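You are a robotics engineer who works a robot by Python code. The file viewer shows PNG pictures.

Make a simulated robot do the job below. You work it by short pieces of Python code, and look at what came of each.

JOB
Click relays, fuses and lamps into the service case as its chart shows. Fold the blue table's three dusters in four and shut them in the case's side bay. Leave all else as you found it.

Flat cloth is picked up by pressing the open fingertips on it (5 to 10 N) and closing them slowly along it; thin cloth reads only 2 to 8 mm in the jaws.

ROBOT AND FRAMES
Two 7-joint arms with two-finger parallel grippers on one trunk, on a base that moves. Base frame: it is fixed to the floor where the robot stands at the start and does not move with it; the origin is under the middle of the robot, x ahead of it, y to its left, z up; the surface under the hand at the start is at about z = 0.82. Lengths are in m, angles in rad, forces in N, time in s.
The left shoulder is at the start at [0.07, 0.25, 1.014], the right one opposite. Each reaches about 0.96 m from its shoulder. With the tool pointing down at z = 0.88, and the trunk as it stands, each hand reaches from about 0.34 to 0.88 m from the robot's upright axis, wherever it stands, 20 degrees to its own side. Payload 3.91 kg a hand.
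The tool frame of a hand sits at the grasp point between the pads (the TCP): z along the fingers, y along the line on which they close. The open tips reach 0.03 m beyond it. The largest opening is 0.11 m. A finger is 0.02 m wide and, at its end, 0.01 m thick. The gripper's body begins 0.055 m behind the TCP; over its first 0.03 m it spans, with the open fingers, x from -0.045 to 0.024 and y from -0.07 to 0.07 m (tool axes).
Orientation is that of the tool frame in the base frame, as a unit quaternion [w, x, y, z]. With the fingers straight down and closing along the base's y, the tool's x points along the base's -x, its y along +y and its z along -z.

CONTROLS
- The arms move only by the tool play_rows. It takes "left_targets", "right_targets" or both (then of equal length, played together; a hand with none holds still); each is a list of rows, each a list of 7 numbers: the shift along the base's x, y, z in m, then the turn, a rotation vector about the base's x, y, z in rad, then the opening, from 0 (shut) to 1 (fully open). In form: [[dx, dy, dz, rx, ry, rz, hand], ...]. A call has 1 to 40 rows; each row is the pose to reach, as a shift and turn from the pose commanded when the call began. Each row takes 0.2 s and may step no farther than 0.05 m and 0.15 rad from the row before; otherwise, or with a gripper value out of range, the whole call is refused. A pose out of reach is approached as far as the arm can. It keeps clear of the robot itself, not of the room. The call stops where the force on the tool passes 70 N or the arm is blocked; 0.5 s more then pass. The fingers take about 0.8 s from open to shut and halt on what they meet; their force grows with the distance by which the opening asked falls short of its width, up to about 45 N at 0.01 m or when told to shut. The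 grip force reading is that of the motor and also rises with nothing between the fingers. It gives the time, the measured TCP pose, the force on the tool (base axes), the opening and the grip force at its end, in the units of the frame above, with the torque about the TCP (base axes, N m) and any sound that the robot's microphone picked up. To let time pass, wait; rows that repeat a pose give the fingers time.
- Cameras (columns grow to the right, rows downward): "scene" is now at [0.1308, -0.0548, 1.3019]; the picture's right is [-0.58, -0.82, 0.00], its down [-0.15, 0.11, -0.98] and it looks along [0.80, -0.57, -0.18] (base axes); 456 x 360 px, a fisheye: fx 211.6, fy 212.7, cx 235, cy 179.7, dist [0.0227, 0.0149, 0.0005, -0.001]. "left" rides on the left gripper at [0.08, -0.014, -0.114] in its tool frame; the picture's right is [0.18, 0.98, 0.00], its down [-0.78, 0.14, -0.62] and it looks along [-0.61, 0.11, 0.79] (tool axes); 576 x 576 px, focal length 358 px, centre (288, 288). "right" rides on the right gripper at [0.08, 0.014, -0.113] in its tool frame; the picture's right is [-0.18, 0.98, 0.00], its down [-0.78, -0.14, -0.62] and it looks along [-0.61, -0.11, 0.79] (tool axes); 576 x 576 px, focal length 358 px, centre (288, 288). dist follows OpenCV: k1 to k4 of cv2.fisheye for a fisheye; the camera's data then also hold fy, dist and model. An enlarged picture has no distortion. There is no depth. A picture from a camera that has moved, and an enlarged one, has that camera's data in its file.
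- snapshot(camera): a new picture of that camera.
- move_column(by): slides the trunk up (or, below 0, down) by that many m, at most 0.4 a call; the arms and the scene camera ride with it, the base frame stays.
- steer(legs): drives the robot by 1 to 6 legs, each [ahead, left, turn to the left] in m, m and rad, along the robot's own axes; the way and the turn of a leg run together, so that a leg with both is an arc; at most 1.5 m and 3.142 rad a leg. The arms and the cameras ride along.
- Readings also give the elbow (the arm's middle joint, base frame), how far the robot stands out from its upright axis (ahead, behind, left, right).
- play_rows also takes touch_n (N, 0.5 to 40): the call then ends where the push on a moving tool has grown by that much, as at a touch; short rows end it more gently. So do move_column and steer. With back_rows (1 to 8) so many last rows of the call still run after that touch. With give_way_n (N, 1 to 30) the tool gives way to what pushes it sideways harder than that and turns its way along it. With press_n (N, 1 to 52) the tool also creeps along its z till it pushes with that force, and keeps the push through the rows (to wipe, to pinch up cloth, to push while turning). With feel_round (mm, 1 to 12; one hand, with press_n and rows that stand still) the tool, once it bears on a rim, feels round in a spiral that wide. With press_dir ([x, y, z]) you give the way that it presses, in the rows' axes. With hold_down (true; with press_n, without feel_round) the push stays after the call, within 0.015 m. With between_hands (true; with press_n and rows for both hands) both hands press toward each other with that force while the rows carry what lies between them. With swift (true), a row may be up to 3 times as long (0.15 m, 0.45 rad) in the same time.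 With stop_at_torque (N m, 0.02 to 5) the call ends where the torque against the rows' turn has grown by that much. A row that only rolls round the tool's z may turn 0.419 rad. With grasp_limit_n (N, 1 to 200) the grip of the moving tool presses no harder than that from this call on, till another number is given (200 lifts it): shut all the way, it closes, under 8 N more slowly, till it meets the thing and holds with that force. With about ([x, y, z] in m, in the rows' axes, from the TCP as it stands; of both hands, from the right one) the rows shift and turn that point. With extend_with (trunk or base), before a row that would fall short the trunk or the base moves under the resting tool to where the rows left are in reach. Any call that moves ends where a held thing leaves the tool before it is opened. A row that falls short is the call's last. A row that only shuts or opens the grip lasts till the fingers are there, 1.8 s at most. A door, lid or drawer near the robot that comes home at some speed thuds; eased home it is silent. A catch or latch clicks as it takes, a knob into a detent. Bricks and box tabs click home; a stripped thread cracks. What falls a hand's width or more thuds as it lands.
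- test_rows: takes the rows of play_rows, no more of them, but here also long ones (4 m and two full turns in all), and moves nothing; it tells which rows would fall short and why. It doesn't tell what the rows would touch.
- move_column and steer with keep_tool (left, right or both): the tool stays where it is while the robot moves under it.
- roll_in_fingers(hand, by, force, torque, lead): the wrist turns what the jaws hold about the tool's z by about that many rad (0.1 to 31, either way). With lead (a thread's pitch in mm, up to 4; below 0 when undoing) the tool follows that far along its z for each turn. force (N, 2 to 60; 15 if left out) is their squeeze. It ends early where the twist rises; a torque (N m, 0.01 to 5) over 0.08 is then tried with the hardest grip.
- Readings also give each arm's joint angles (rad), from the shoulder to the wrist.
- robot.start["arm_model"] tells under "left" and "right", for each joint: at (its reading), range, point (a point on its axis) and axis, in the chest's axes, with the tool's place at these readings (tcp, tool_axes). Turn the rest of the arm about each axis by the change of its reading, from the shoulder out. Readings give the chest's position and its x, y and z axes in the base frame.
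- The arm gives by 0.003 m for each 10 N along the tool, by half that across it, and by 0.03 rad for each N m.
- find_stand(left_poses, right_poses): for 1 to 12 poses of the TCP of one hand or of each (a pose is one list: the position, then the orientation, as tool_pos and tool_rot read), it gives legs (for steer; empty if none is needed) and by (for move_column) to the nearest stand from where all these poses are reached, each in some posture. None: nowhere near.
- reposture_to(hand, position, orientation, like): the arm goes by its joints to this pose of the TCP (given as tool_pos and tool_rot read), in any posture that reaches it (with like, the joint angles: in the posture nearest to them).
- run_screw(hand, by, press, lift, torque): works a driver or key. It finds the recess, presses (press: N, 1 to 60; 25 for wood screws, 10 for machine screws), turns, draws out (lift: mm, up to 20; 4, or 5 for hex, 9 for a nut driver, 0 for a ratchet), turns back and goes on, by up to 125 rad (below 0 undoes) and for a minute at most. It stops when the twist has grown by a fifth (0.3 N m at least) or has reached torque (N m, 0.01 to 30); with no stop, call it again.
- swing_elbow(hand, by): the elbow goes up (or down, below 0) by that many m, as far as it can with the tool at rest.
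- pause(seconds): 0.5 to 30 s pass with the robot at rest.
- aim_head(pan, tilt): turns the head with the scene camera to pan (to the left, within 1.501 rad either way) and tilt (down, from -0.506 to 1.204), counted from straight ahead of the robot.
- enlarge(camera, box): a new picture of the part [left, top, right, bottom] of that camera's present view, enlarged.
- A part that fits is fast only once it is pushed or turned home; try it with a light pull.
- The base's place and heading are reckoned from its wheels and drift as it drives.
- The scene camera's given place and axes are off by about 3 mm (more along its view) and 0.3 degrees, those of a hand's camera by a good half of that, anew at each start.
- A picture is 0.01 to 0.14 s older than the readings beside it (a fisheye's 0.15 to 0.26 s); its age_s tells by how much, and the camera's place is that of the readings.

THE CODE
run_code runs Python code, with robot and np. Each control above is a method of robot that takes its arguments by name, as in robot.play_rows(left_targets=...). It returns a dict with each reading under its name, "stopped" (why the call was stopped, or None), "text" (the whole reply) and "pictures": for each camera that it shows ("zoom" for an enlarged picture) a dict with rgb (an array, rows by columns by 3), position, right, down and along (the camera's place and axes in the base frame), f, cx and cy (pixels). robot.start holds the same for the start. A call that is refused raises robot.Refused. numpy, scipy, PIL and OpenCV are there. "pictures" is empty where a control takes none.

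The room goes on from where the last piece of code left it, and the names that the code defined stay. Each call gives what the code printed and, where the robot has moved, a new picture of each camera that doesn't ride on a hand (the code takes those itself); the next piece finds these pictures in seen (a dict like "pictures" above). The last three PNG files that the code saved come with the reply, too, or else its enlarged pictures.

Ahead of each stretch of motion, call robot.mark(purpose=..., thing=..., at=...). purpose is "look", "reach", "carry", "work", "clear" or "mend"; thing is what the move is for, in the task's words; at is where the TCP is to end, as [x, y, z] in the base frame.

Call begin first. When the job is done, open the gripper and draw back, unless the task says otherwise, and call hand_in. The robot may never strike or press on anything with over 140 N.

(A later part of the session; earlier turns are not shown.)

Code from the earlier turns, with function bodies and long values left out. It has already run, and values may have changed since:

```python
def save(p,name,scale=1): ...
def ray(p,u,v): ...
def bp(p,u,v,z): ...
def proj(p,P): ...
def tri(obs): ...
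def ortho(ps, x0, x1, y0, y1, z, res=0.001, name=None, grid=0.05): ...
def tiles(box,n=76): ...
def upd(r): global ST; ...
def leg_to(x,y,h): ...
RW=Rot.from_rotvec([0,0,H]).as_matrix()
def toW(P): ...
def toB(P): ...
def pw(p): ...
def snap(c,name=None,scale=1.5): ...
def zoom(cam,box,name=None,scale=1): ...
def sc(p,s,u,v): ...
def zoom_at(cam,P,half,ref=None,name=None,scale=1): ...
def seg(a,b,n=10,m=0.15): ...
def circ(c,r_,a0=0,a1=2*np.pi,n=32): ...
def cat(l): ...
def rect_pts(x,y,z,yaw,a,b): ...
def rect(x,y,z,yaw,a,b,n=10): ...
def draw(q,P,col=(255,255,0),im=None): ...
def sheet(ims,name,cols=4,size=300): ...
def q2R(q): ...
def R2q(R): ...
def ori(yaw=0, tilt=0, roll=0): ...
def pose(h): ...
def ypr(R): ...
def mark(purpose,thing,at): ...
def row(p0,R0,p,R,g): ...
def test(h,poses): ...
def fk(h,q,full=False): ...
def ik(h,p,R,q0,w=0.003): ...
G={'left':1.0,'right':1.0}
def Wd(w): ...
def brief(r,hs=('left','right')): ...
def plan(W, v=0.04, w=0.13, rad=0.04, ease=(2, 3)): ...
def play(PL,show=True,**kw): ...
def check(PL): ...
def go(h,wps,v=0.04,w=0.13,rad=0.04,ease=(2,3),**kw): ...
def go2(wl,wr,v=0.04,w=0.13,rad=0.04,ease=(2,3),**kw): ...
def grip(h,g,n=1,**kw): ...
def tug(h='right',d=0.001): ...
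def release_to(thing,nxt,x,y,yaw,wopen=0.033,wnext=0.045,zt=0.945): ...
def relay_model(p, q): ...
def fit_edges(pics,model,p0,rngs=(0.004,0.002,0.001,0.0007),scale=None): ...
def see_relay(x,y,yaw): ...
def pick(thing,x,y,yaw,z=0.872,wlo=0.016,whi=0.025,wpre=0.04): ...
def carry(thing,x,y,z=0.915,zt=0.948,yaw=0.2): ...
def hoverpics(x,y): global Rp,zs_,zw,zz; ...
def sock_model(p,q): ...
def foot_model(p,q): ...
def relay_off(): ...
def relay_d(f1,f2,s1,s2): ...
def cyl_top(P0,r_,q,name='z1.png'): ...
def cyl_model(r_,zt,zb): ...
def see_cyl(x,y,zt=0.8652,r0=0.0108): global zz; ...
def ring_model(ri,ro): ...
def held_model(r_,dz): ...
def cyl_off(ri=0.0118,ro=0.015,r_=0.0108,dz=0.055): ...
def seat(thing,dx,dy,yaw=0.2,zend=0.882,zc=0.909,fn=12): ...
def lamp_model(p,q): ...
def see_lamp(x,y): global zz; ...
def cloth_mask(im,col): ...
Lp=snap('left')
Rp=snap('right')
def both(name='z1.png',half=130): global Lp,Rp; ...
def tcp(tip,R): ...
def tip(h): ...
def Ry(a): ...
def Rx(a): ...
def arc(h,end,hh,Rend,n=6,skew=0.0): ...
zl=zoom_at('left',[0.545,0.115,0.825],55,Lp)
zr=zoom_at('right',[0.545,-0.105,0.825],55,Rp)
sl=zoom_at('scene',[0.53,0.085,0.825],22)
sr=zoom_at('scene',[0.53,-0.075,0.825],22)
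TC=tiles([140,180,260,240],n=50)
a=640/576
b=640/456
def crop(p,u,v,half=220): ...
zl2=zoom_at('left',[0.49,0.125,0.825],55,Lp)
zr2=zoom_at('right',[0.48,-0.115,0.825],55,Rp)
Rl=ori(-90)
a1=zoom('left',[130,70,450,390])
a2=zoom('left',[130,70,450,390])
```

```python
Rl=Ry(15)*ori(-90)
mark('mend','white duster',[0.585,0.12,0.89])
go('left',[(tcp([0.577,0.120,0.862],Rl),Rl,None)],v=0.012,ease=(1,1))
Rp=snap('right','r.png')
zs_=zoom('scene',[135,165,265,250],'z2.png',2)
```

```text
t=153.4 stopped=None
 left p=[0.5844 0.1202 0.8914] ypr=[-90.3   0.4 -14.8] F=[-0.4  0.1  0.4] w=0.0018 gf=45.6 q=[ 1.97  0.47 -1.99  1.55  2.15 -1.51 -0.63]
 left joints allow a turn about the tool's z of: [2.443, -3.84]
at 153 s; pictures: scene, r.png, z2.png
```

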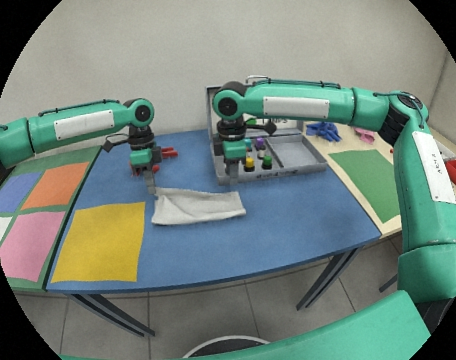

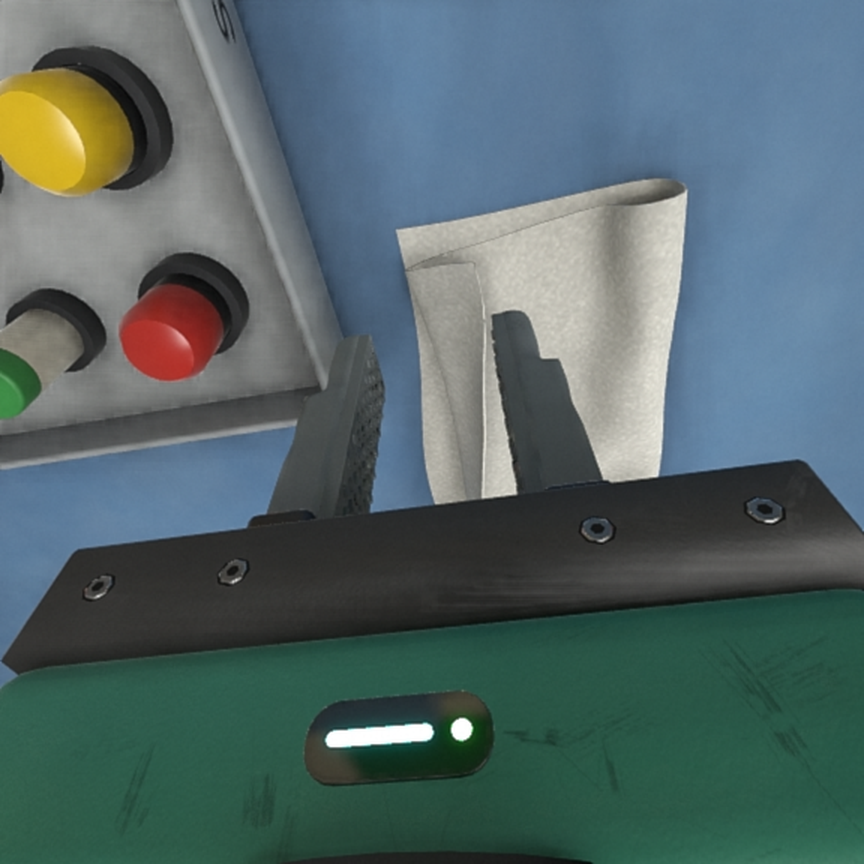

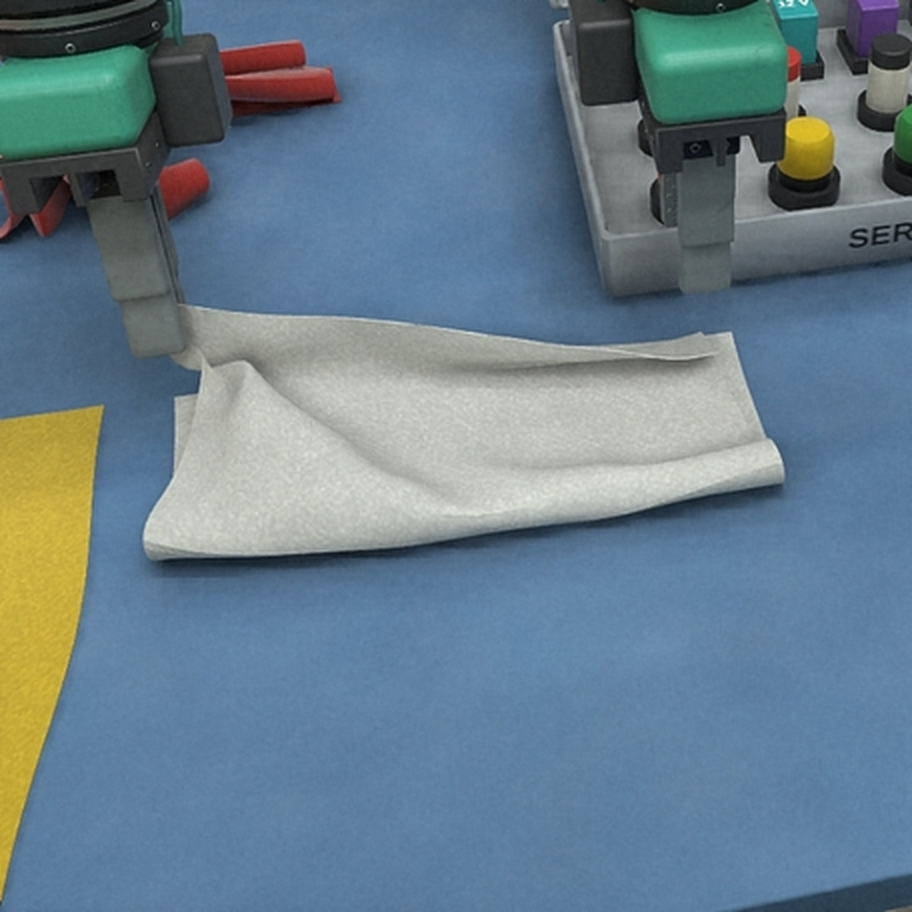

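```python
zr=zoom_at('right',[0.56,-0.09,0.83],70,Rp);sr=zoom_at('scene',[0.55,-0.075,0.825],22)
sheet([zr['rgb'],sr['rgb']],'z1.png',2,640)
print(tri([sc(Rp,1.5,473,264),sc(zs_,2,718,354)]),tri([sc(Rp,1.5,405,270),sc(zs_,2,702,333)]),tri([sc(Rp,1.5,397,230),sc(zs_,2,731,332)]))
# flap edge: where do rays of the hand picture meet the edge drawn in the scene picture
def meet(p1,uv1,p2,poly2):
    d=ray(p1,*uv1);ts=np.linspace(0.08,0.6,2000);P=p1['position']+ts[:,None]*d;uv=proj(p2,P);poly=np.array(poly2,float)
    dense=np.concatenate([poly[i]+(poly[i+1]-poly[i])*np.linspace(0,1,50)[:,None] for i in range(len(poly)-1)])
    dd=np.linalg.norm(uv[:,None]-dense[None],axis=-1).min(1);j=np.nanargmin(dd);return P[j],dd[j]
poly=np.array([(718,354),(680,358),(640,355),(580,348),(500,336),(420,323),(330,316)])/2
for uv in[(480,290),(484,330),(484,400),(482,490)]: print(meet(Rp,np.array(uv)/1.5,zs_,poly))
```

```text
(array([ 0.5526, -0.1071,  0.8338]), [[-0.2, 0.6], [0.3, 0.2]]) (array([ 0.5787, -0.1051,  0.8225]), [[-0.2, 0.6], [0.3, 0.2]]) (array([ 0.5789, -0.1192,  0.82  ]), [[-0.4, 1.5], [0.8, 0.4]])
(array([ 0.5512, -0.0979,  0.8356]), np.float64(0.12061529728042718))
(array([ 0.5517, -0.0825,  0.8378]), np.float64(0.19061619692360432))
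(array([ 0.5555, -0.0544,  0.8436]), np.float64(0.09340658463575402))
(array([ 0.562 , -0.0141,  0.8539]), np.float64(0.3163722506145192))
at 153 s; pictures: z1.png
```

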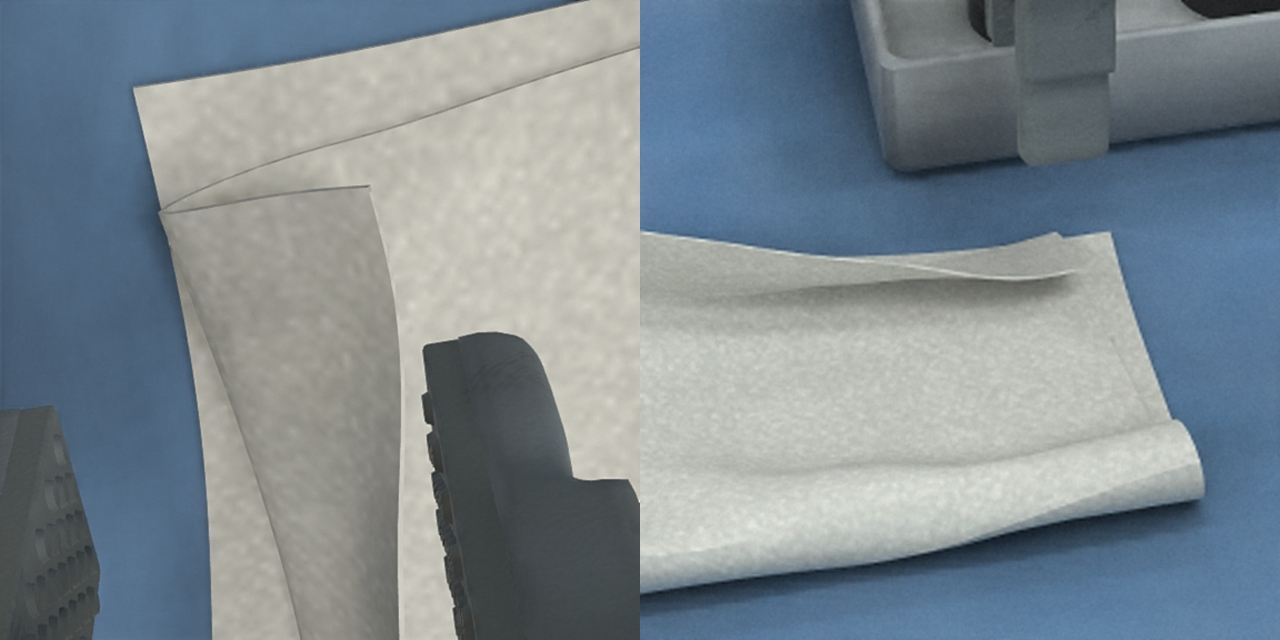

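```python
Rr=ori(90)
mark('mend','white duster',[0.578,-0.091,0.863])
go('right',[(tcp([0.564,-0.091,0.855],Rr),Rr,Wd(0.046)),(tcp([0.564,-0.091,0.8275],Rr),None,None)],v=0.02,rad=0.008,ease=(1,2),show=False)
a1=zoom('right',[130,70,450,390])
go('right',[(tcp([0.573,-0.091,0.830],Rr),None,Wd(0.026)),(tcp([0.578,-0.091,0.833],Rr),None,Wd(0.008)),(None,None,0)],v=0.004,rad=0.002,ease=(0,0))
a2=zoom('right',[130,70,450,390]);a3=zoom('left',[130,70,450,390])
sheet([a1['rgb'],a2['rgb'],a3['rgb']],'z1.png',3,450)
zs_=zoom('scene',[135,165,265,250],'z2.png',2)
```

```text
t=156.0 stopped=None
 right p=[ 0.5787 -0.0905  0.8632] ypr=[89.9 -0.   0.2] F=[-0.2  0.1  0. ] w=0.0016 gf=44.6 q=[ 1.83  0.49 -1.8   1.72  1.78 -1.44 -0.38]
 right joints allow a turn about the tool's z of: [3.665, -2.618]
at 156 s; pictures: scene, z1.png, z2.png
```

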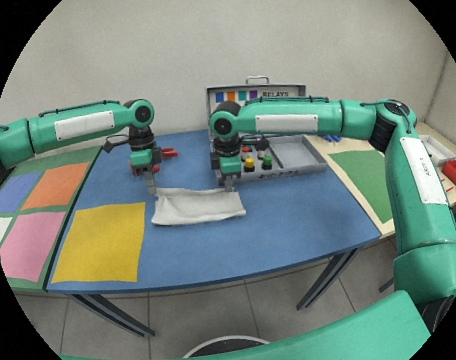

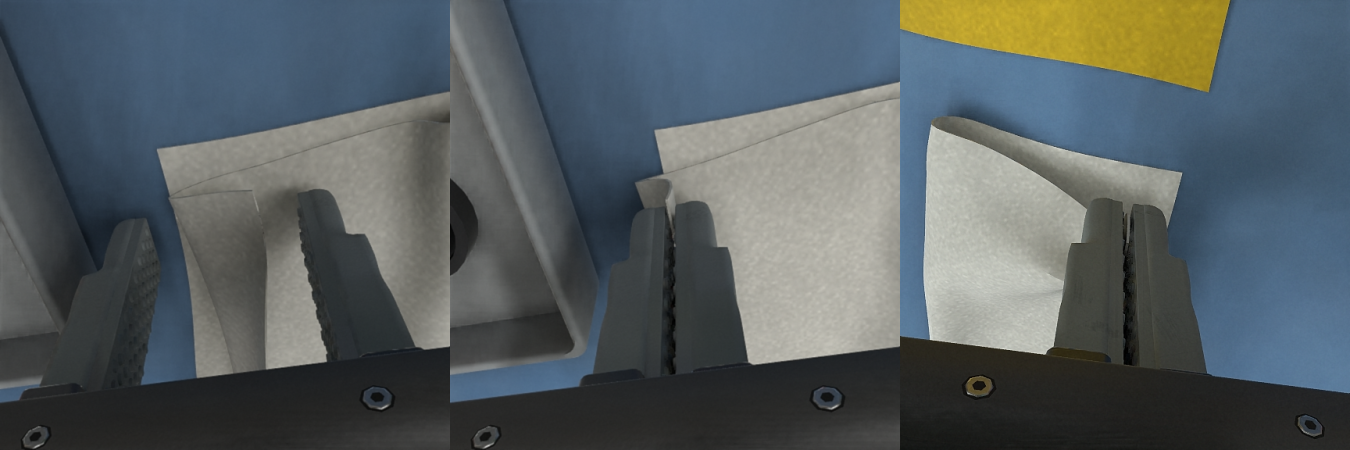

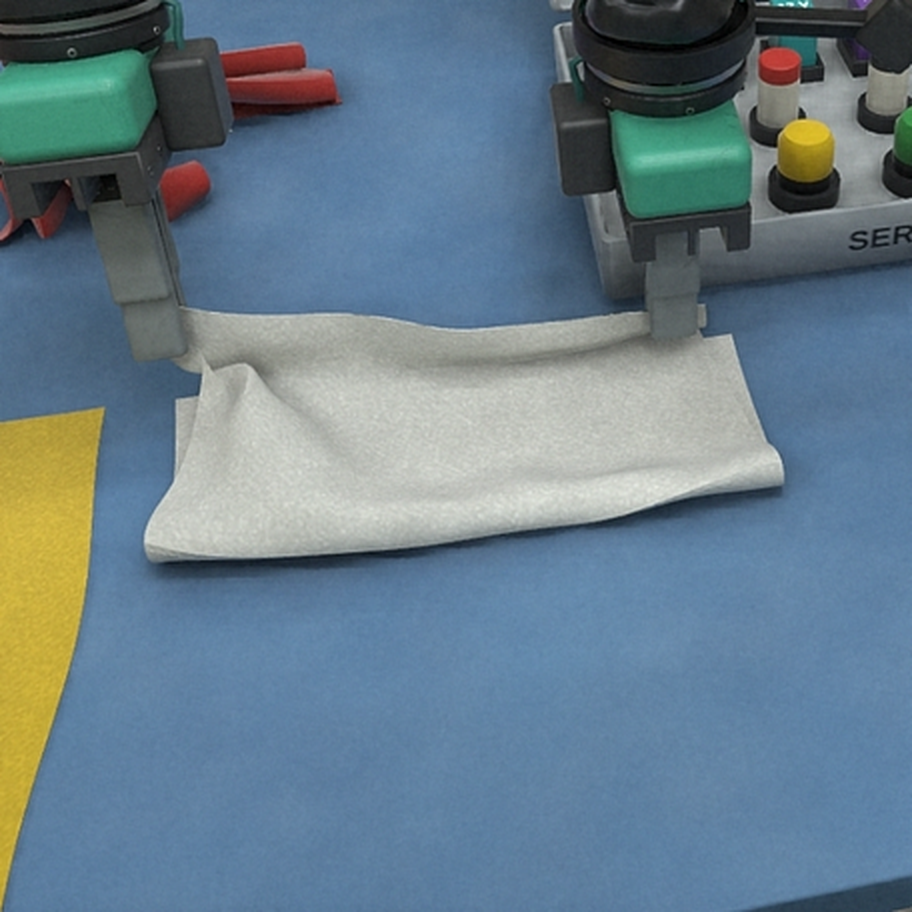

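```python
mark('mend','white duster',[0.56,-0.102,0.86])
go2([(tcp([0.545,0.119,0.888],ori(-90)),ori(-90),None),(tcp([0.505,0.118,0.902],ori(-90)),None,None)],
    [(tcp([0.542,-0.099,0.886],ori(90)),ori(90),None),(tcp([0.498,-0.102,0.902],ori(90)),None,None)],v=0.02,rad=0.02,ease=(1,1))
zs1=zoom('scene',[135,155,265,250]);a2=zoom('right',[68,10,508,450]);a3=zoom('left',[68,10,508,450])
sheet([a3['rgb'],a2['rgb']],'z1.png',2,576);save(zs1,'z2.png',2)
```

```text
t=158.0 stopped=None
 left p=[0.5053 0.1178 0.9321] ypr=[-89.9  -0.1  -0.5] F=[ 0.1 -2.2  0.4] w=0.0018 gf=44.7 q=[ 2.15  0.58 -1.97  1.95  2.   -1.36 -0.35]
 right p=[ 0.4982 -0.1017  0.9321] ypr=[90.3 -0.   0. ] F=[0.3 2.2 0.1] w=0.0016 gf=44.8 q=[ 1.96  0.58 -1.72  1.95  1.89 -1.51 -0.24]
 left joints allow a turn about the tool's z of: [2.793, -3.665] | right joints allow a turn about the tool's z of: [3.665, -2.793]
at 158 s; pictures: scene, z1.png, z2.png
```

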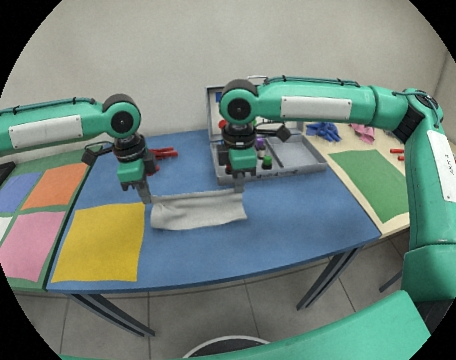

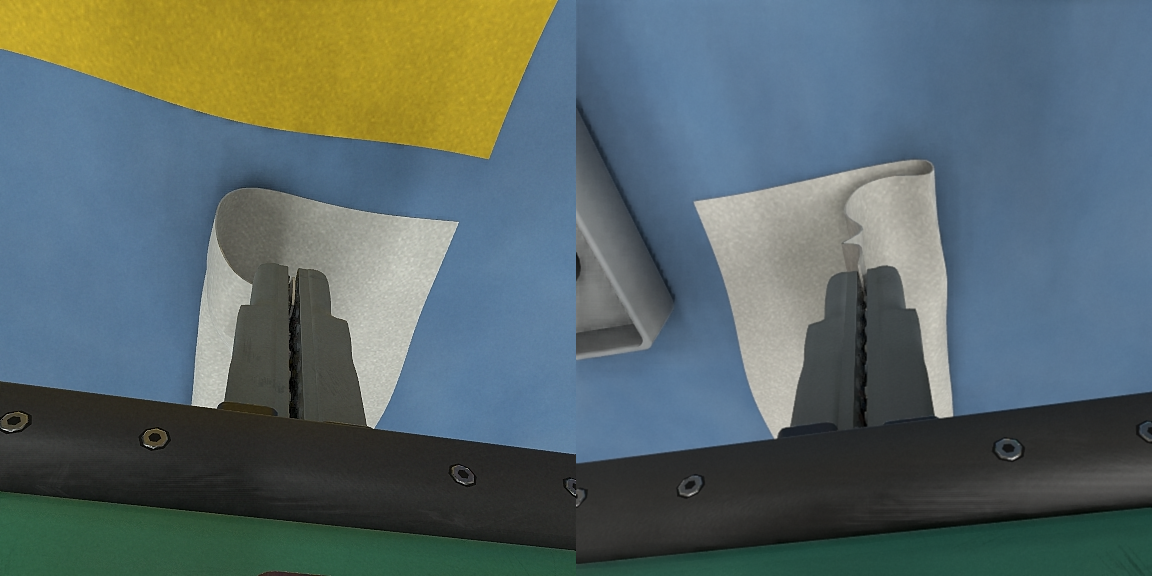

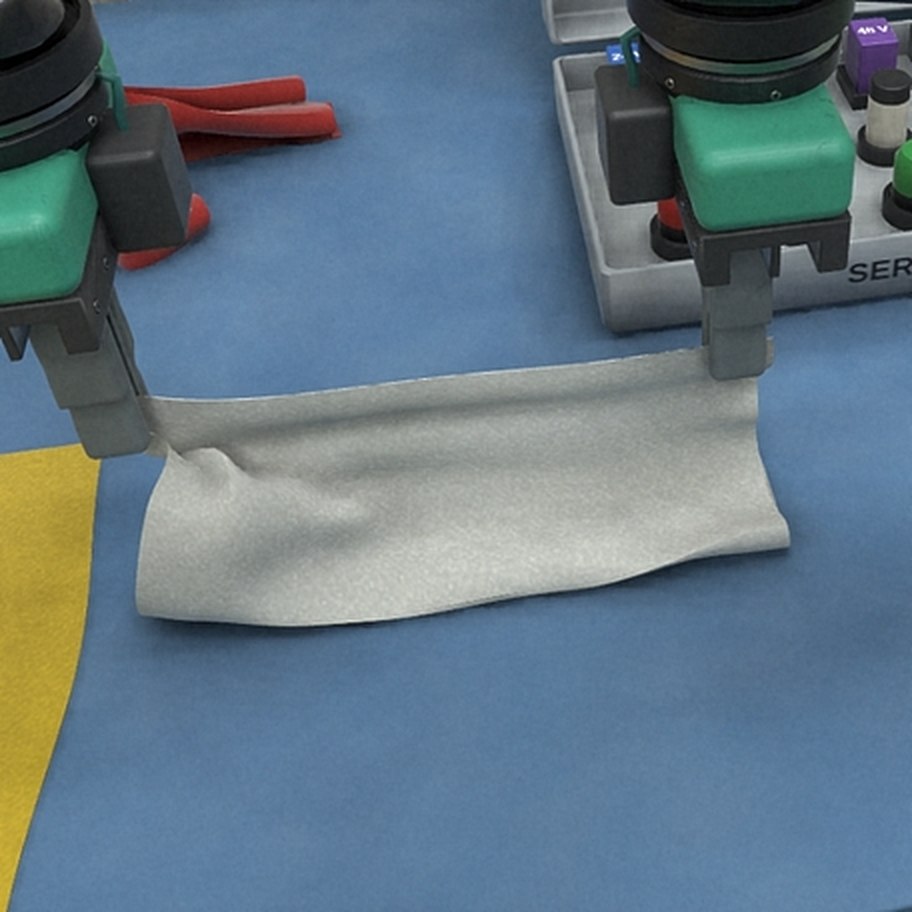

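```python
s1=zoom_at('scene',[0.50,0.09,0.885],18);s2=zoom_at('scene',[0.49,-0.09,0.87],18)
a2=zoom('right',[220,110,380,270]);a3=zoom('left',[200,120,360,280])
sheet([s1['rgb'],s2['rgb'],a3['rgb'],a2['rgb']],'z1.png',2,560)
```

```text
at 158 s; pictures: z1.png
```

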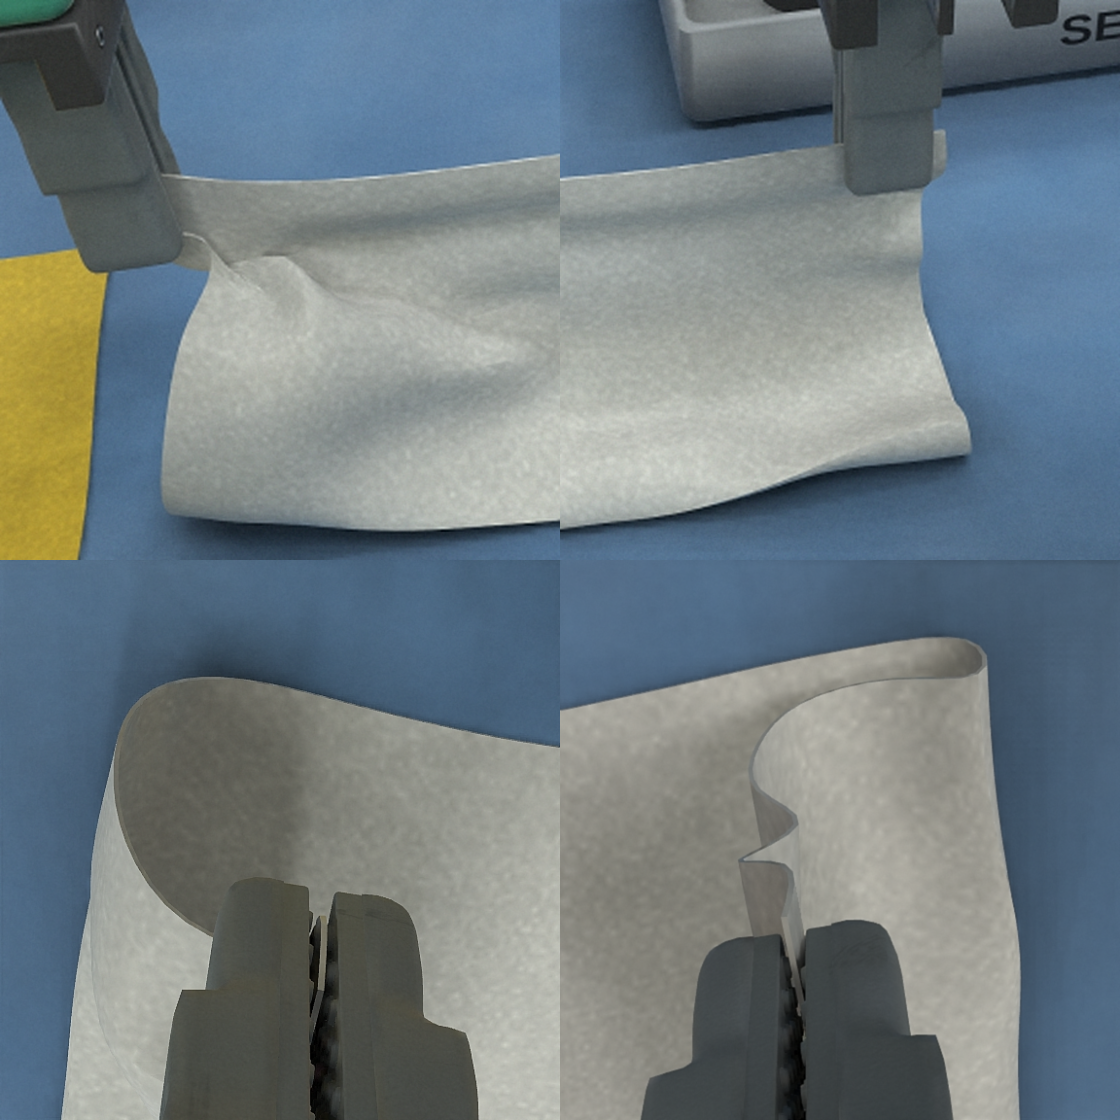

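```python
mark('work','white duster',[0.572,-0.101,0.858])
go2(arc('left',[0.569,0.115,0.830],0.018,Ry(15)*ori(-90),4),arc('right',[0.565,-0.101,0.829],0.018,Ry(15)*ori(90),4),v=0.018,rad=0.02)
a2=zoom('right',[68,10,508,450]);a3=zoom('left',[68,10,508,450])
mark('clear','white duster',[0.575,-0.101,0.92])
Rl,Rr=Ry(4)*ori(-90),Ry(4)*ori(90)
go2([(tcp([0.580,0.115,0.831],Rl),Rl,Wd(0.016)),(tcp([0.590,0.115,0.840],Rl),None,Wd(0.02)),([0.59,0.125,0.92],ori(-90),Wd(0.03))],
    [(tcp([0.575,-0.101,0.830],Rr),Rr,Wd(0.016)),(tcp([0.581,-0.101,0.840],Rr),None,None),([0.575,-0.101,0.92],ori(90),Wd(0.03))],v=0.015,rad=0.006,ease=(2,1))
b2=zoom('right',[68,10,508,450]);b3=zoom('left',[68,10,508,450])
sheet([a3['rgb'],a2['rgb'],b3['rgb'],b2['rgb']],'z1.png',2,500)
zs_=zoom('scene',[135,165,265,250],'z2.png',2)
```

```text
t=160.5 stopped=None
 left p=[0.5761 0.1148 0.8615] ypr=[-89.8  -0.1 -14.6] F=[-1.   0.5  7.4] w=0.0018 gf=45.2 q=[ 1.93  0.47 -2.    1.59  2.11 -1.46 -0.59]
 right p=[ 0.5726 -0.1018  0.8576] ypr=[90.2  0.1 14.9] F=[-0.1  0.4  0.1] w=0.0016 gf=45.2 q=[ 1.77  0.47 -1.78  1.58  1.98 -1.58 -0.51]
 left joints allow a turn about the tool's z of: [2.443, -3.84] | right joints allow a turn about the tool's z of: [3.84, -2.443]
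t=162.5 stopped=None
 left p=[0.5902 0.1257 0.917 ] ypr=[-89.9  -0.    0.2] F=[0.  0.  0.1] w=0.0308 gf=0.0 q=[ 2.07  0.52 -2.    1.7   1.98 -1.37 -0.53]
 right p=[ 0.575  -0.1005  0.9198] ypr=[89.7 -0.2  0.1] F=[ 0.   0.  -0.2] w=0.0306 gf=0.0 q=[ 1.9   0.51 -1.75  1.71  1.85 -1.52 -0.4 ]
 left joints allow a turn about the tool's z of: [2.443, -3.84] | right joints allow a turn about the tool's z of: [3.84, -2.618]
at 163 s; pictures: scene, z1.png, z2.png
```

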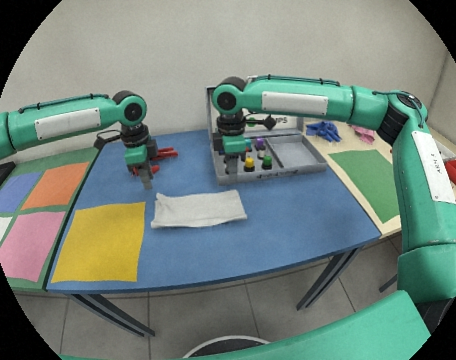

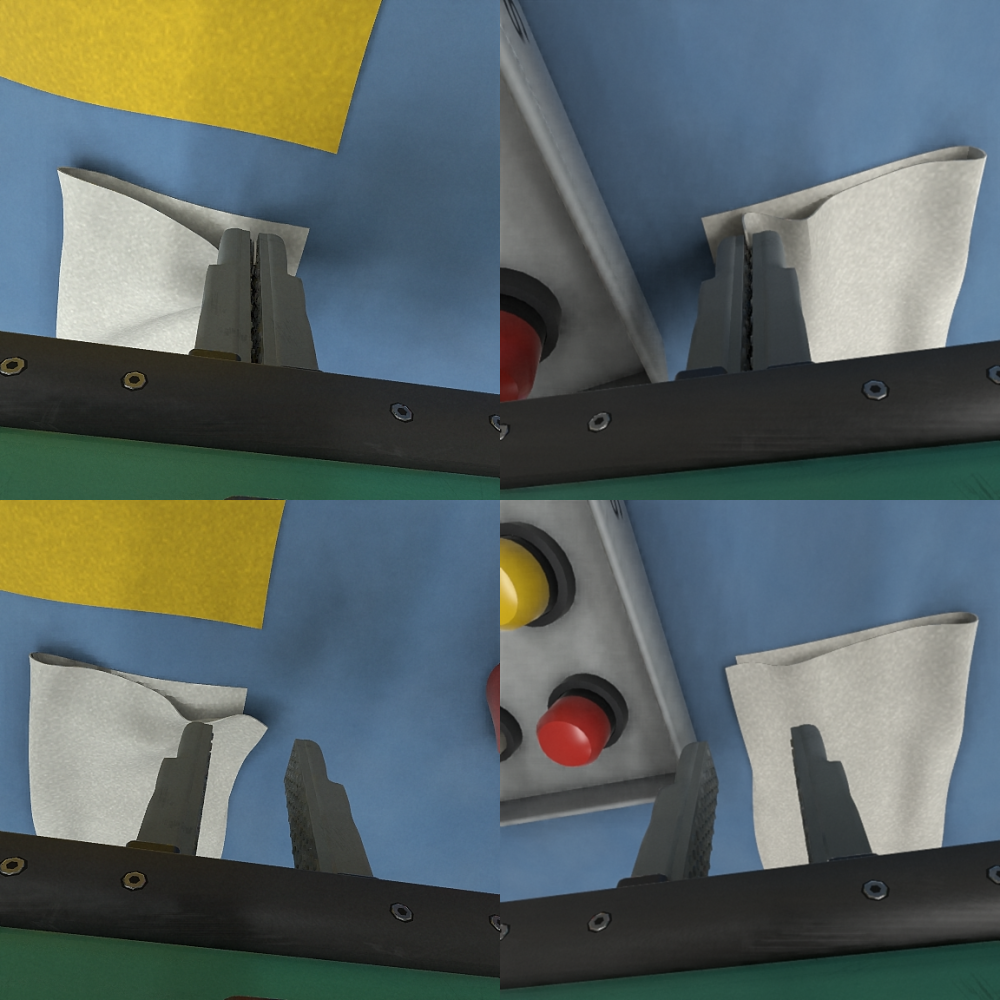

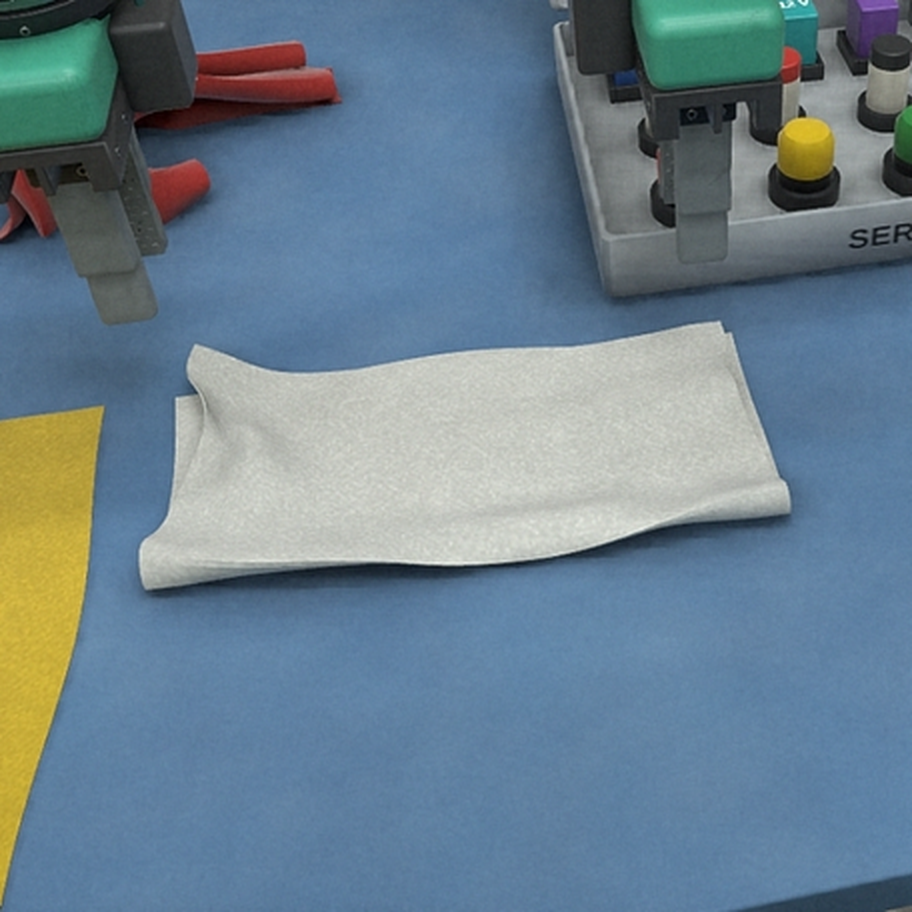

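```python
mark('reach','white duster',[0.517,0.006,0.852])
go2([([0.53,0.26,0.945],ori(-90),Wd(0.06)),([0.465,0.383,0.93],None,None)],
    [([0.545,-0.045,0.92],ori(45),Wd(0.06)),([0.517,0.006,0.885],ori(0),None)],rad=0.04)
Rp=snap('right','r.png')
ortho(Rp,0.42,0.62,-0.15,0.17,0.823,0.0004,'o.png',grid=0.02)
```

```text
t=166.0 stopped=None
 left p=[0.4648 0.3828 0.9298] ypr=[-90.3   0.   -0.3] F=[ 0.2  0.2 -0.1] w=0.0586 gf=0.0 q=[ 2.29  1.25 -2.09  2.06  1.84 -1.62 -0.81]
 right p=[0.5172 0.0068 0.886 ] ypr=[-0.1  0.2 -0.3] F=[0.3 0.3 0.3] w=0.0589 gf=0.0 q=[ 2.    0.27 -1.91  1.77  1.95 -1.3   1.38]
 left joints allow a turn about the tool's z of: [2.094, -3.84] | right joints allow a turn about the tool's z of: [2.094, -4.363]
at 166 s; pictures: scene, r.png, o.png
```

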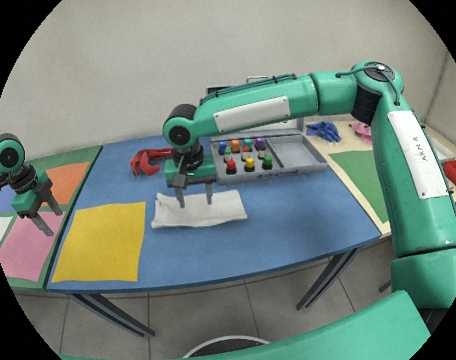

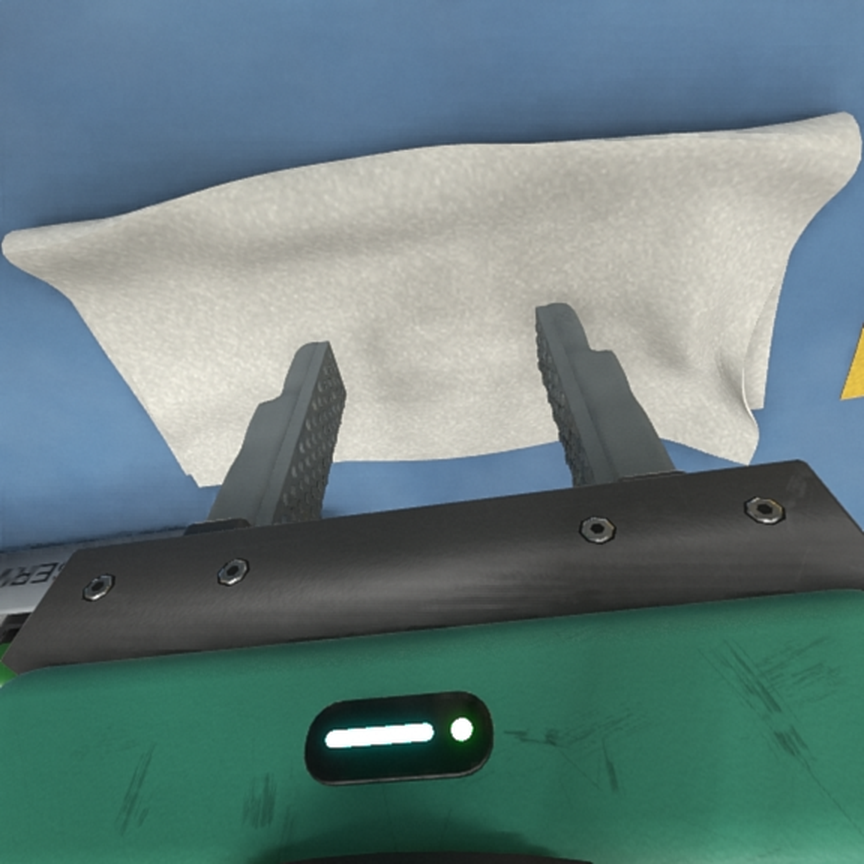

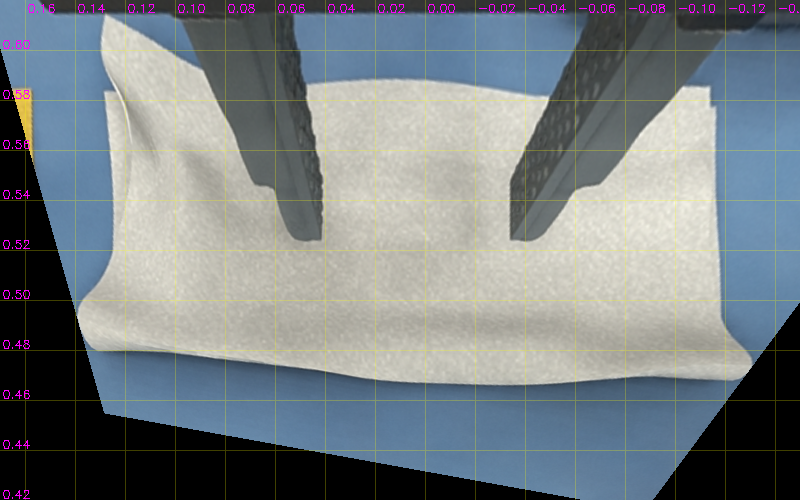

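```python
def pinch(hs,shift={},n=8,N=7,pre=5):
    kw={}
    for h in hs:
        g=G[h];s=RW@np.array(shift.get(h,[0,0,0]),float)
        rows=[[0,0,0,0,0,0,g]]*pre+[[*(s*(i+1)/n),0,0,0,g*(1-(i+1)/n)] for i in range(n)]+[[*s,0,0,0,0]]
        kw[h+'_targets']=[[float(x) for x in r_] for r_ in rows];G[h]=0
    r=upd(robot.play_rows(**kw,press_n=N));brief(r,hs);return r
go('right',[([0.520,0.0035,0.855],ori(-2),None)],v=0.015,ease=(1,1),show=False)
mark('work','white duster',[0.520,0.0035,0.851])
r=pinch(['right'],N=8,n=9)
Rp=snap('right','r.png');zs_=zoom('scene',[135,165,265,250],'z2.png',2)
```

```text
t=173.0 stopped=None
 right p=[0.5197 0.003  0.8497] ypr=[-1.7  0.  -0.1] F=[-0.1 -1.   8.6] w=0.0101 gf=43.1 q=[ 1.95  0.27 -1.93  1.78  1.88 -1.26  1.42]
 right joints allow a turn about the tool's z of: [2.094, -4.363]
at 173 s; pictures: scene, r.png, z2.png
```

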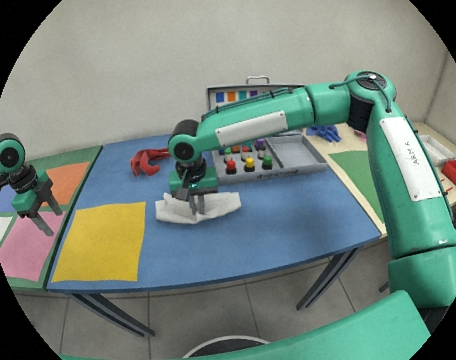

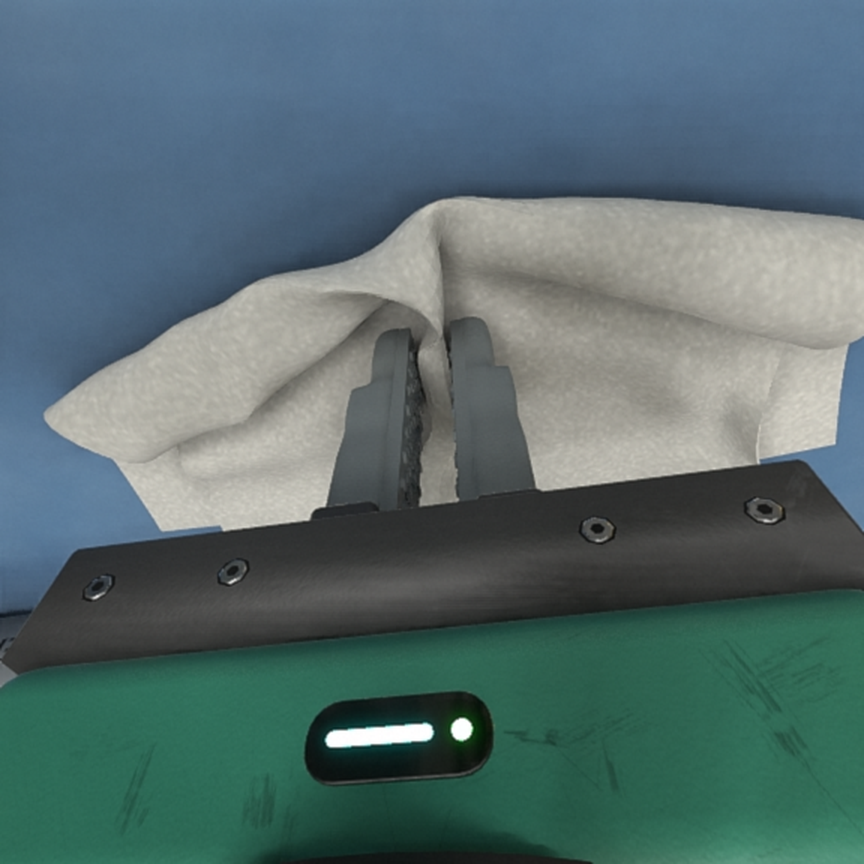

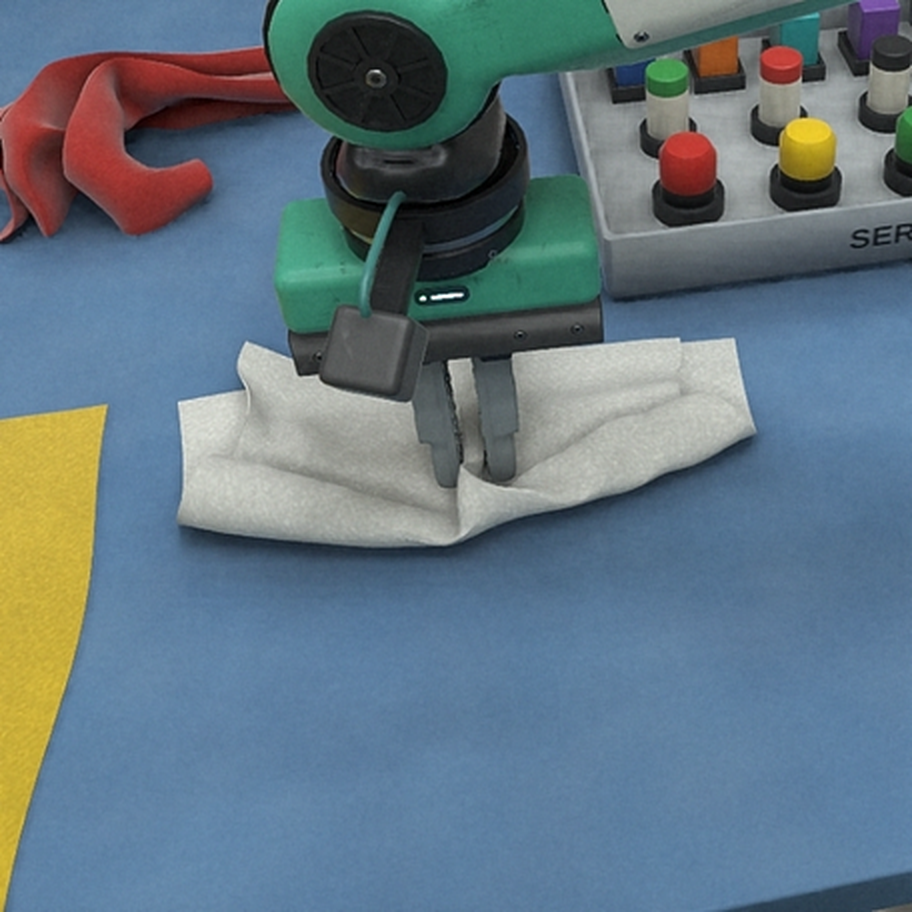

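```python
mark('mend','white duster',[0.520,0.0035,0.885])
n=8;g1=Wd(0.061)
rows=[[0,0,0,0,0,0,0]]*2+[[0,0,0,0,0,0,Wd(0.01)+(g1-Wd(0.01))*(i+1)/n] for i in range(n)]+[[0,0,0,0,0,0,g1]]
r=upd(robot.play_rows(right_targets=rows,press_n=5));G['right']=g1;brief(r,['right'])
go('right',[([0.520,0.0035,0.89],None,None)],v=0.02,ease=(1,1))
Rp=snap('right','r.png');zs_=zoom('scene',[135,165,265,250],'z2.png',2)
```

```text
t=177.4 stopped=None
 right p=[0.5194 0.003  0.8498] ypr=[-1.7  0.  -0.1] F=[ 0.2 -0.6  4.3] w=0.0610 gf=0.0 q=[ 1.94  0.28 -1.93  1.78  1.88 -1.26  1.42]
 right joints allow a turn about the tool's z of: [2.094, -4.363]
t=178.3 stopped=None
 right p=[0.5199 0.0032 0.8878] ypr=[-1.6  0.  -0.2] F=[ 0.2 -0.1  0. ] w=0.0611 gf=0.0 q=[ 1.98  0.29 -1.88  1.77  1.93 -1.32  1.4 ]
 right joints allow a turn about the tool's z of: [2.094, -4.363]
at 178 s; pictures: scene, r.png, z2.png
```

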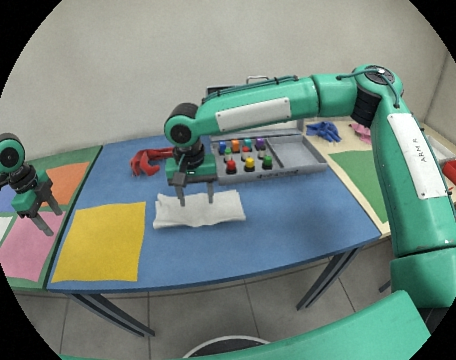

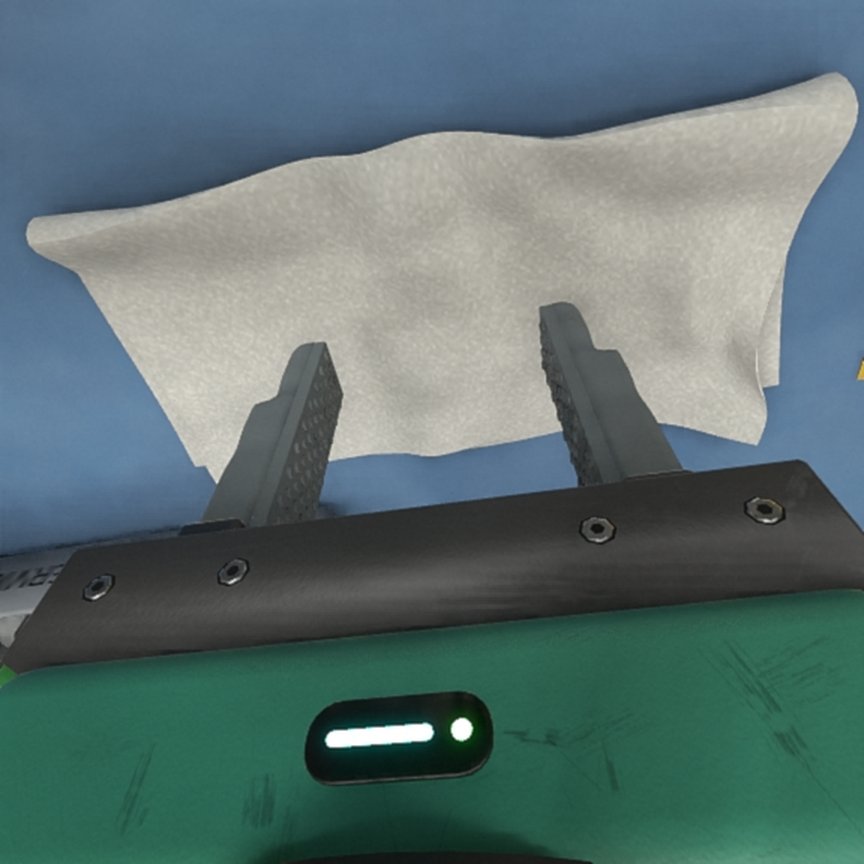

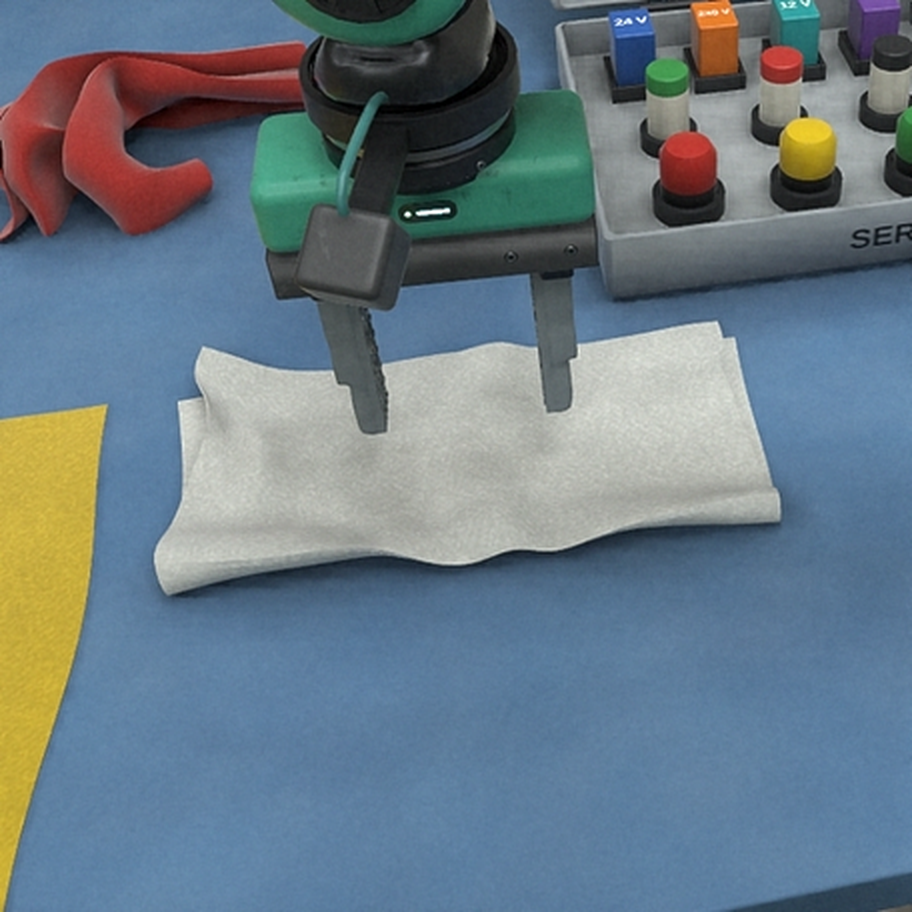

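```python
TC=tiles([140,180,260,240],n=50)
im=ortho(Rp,0.42,0.62,-0.15,0.17,0.826,0.0004,'o.png',grid=0.02)
m=cloth_mask(im,'white')
def edge_x(m,y,x1=0.62,y1=0.17,res=0.0004):
    c=int((y1-y)/res);rr=np.nonzero(m[:,c])[0];return x1-rr.max()*res
print([(y,round(edge_x(m,y),4)) for y in(0.05,0.04,0.004,-0.032,-0.045)])
xe=(edge_x(m,0.043)+edge_x(m,-0.037))/2;print(xe)
mark('reach','white duster',[xe+0.004,0.0035,0.852])
go('right',[([xe+0.004,0.0035,0.882],ori(-2),Wd(0.072)),([xe+0.004,0.0035,0.855],None,None)],v=0.018,rad=0.012,ease=(1,1),show=False)
mark('work','white duster',[xe+0.004,0.0035,0.851])
r=pinch(['right'],N=7,n=9)
Rp=snap('right','r.png');zs_=zoom('scene',[135,165,265,250],'z2.png',2)
```

```text
[(0.05, np.float64(0.4764)), (0.04, np.float64(0.474)), (0.004, np.float64(0.4672)), (-0.032, np.float64(0.4664)), (-0.045, np.float64(0.4676))]
0.4708
t=189.3 stopped=None
 right p=[0.4755 0.0034 0.8498] ypr=[-2.3 -0.1  0.3] F=[-0.  -1.4  6.9] w=0.0074 gf=26.2 q=[ 1.96  0.29 -1.92  1.91  1.86 -1.24  1.54]
 right joints allow a turn about the tool's z of: [2.094, -4.538]
at 189 s; pictures: scene, o.png, r.png, z2.png
```

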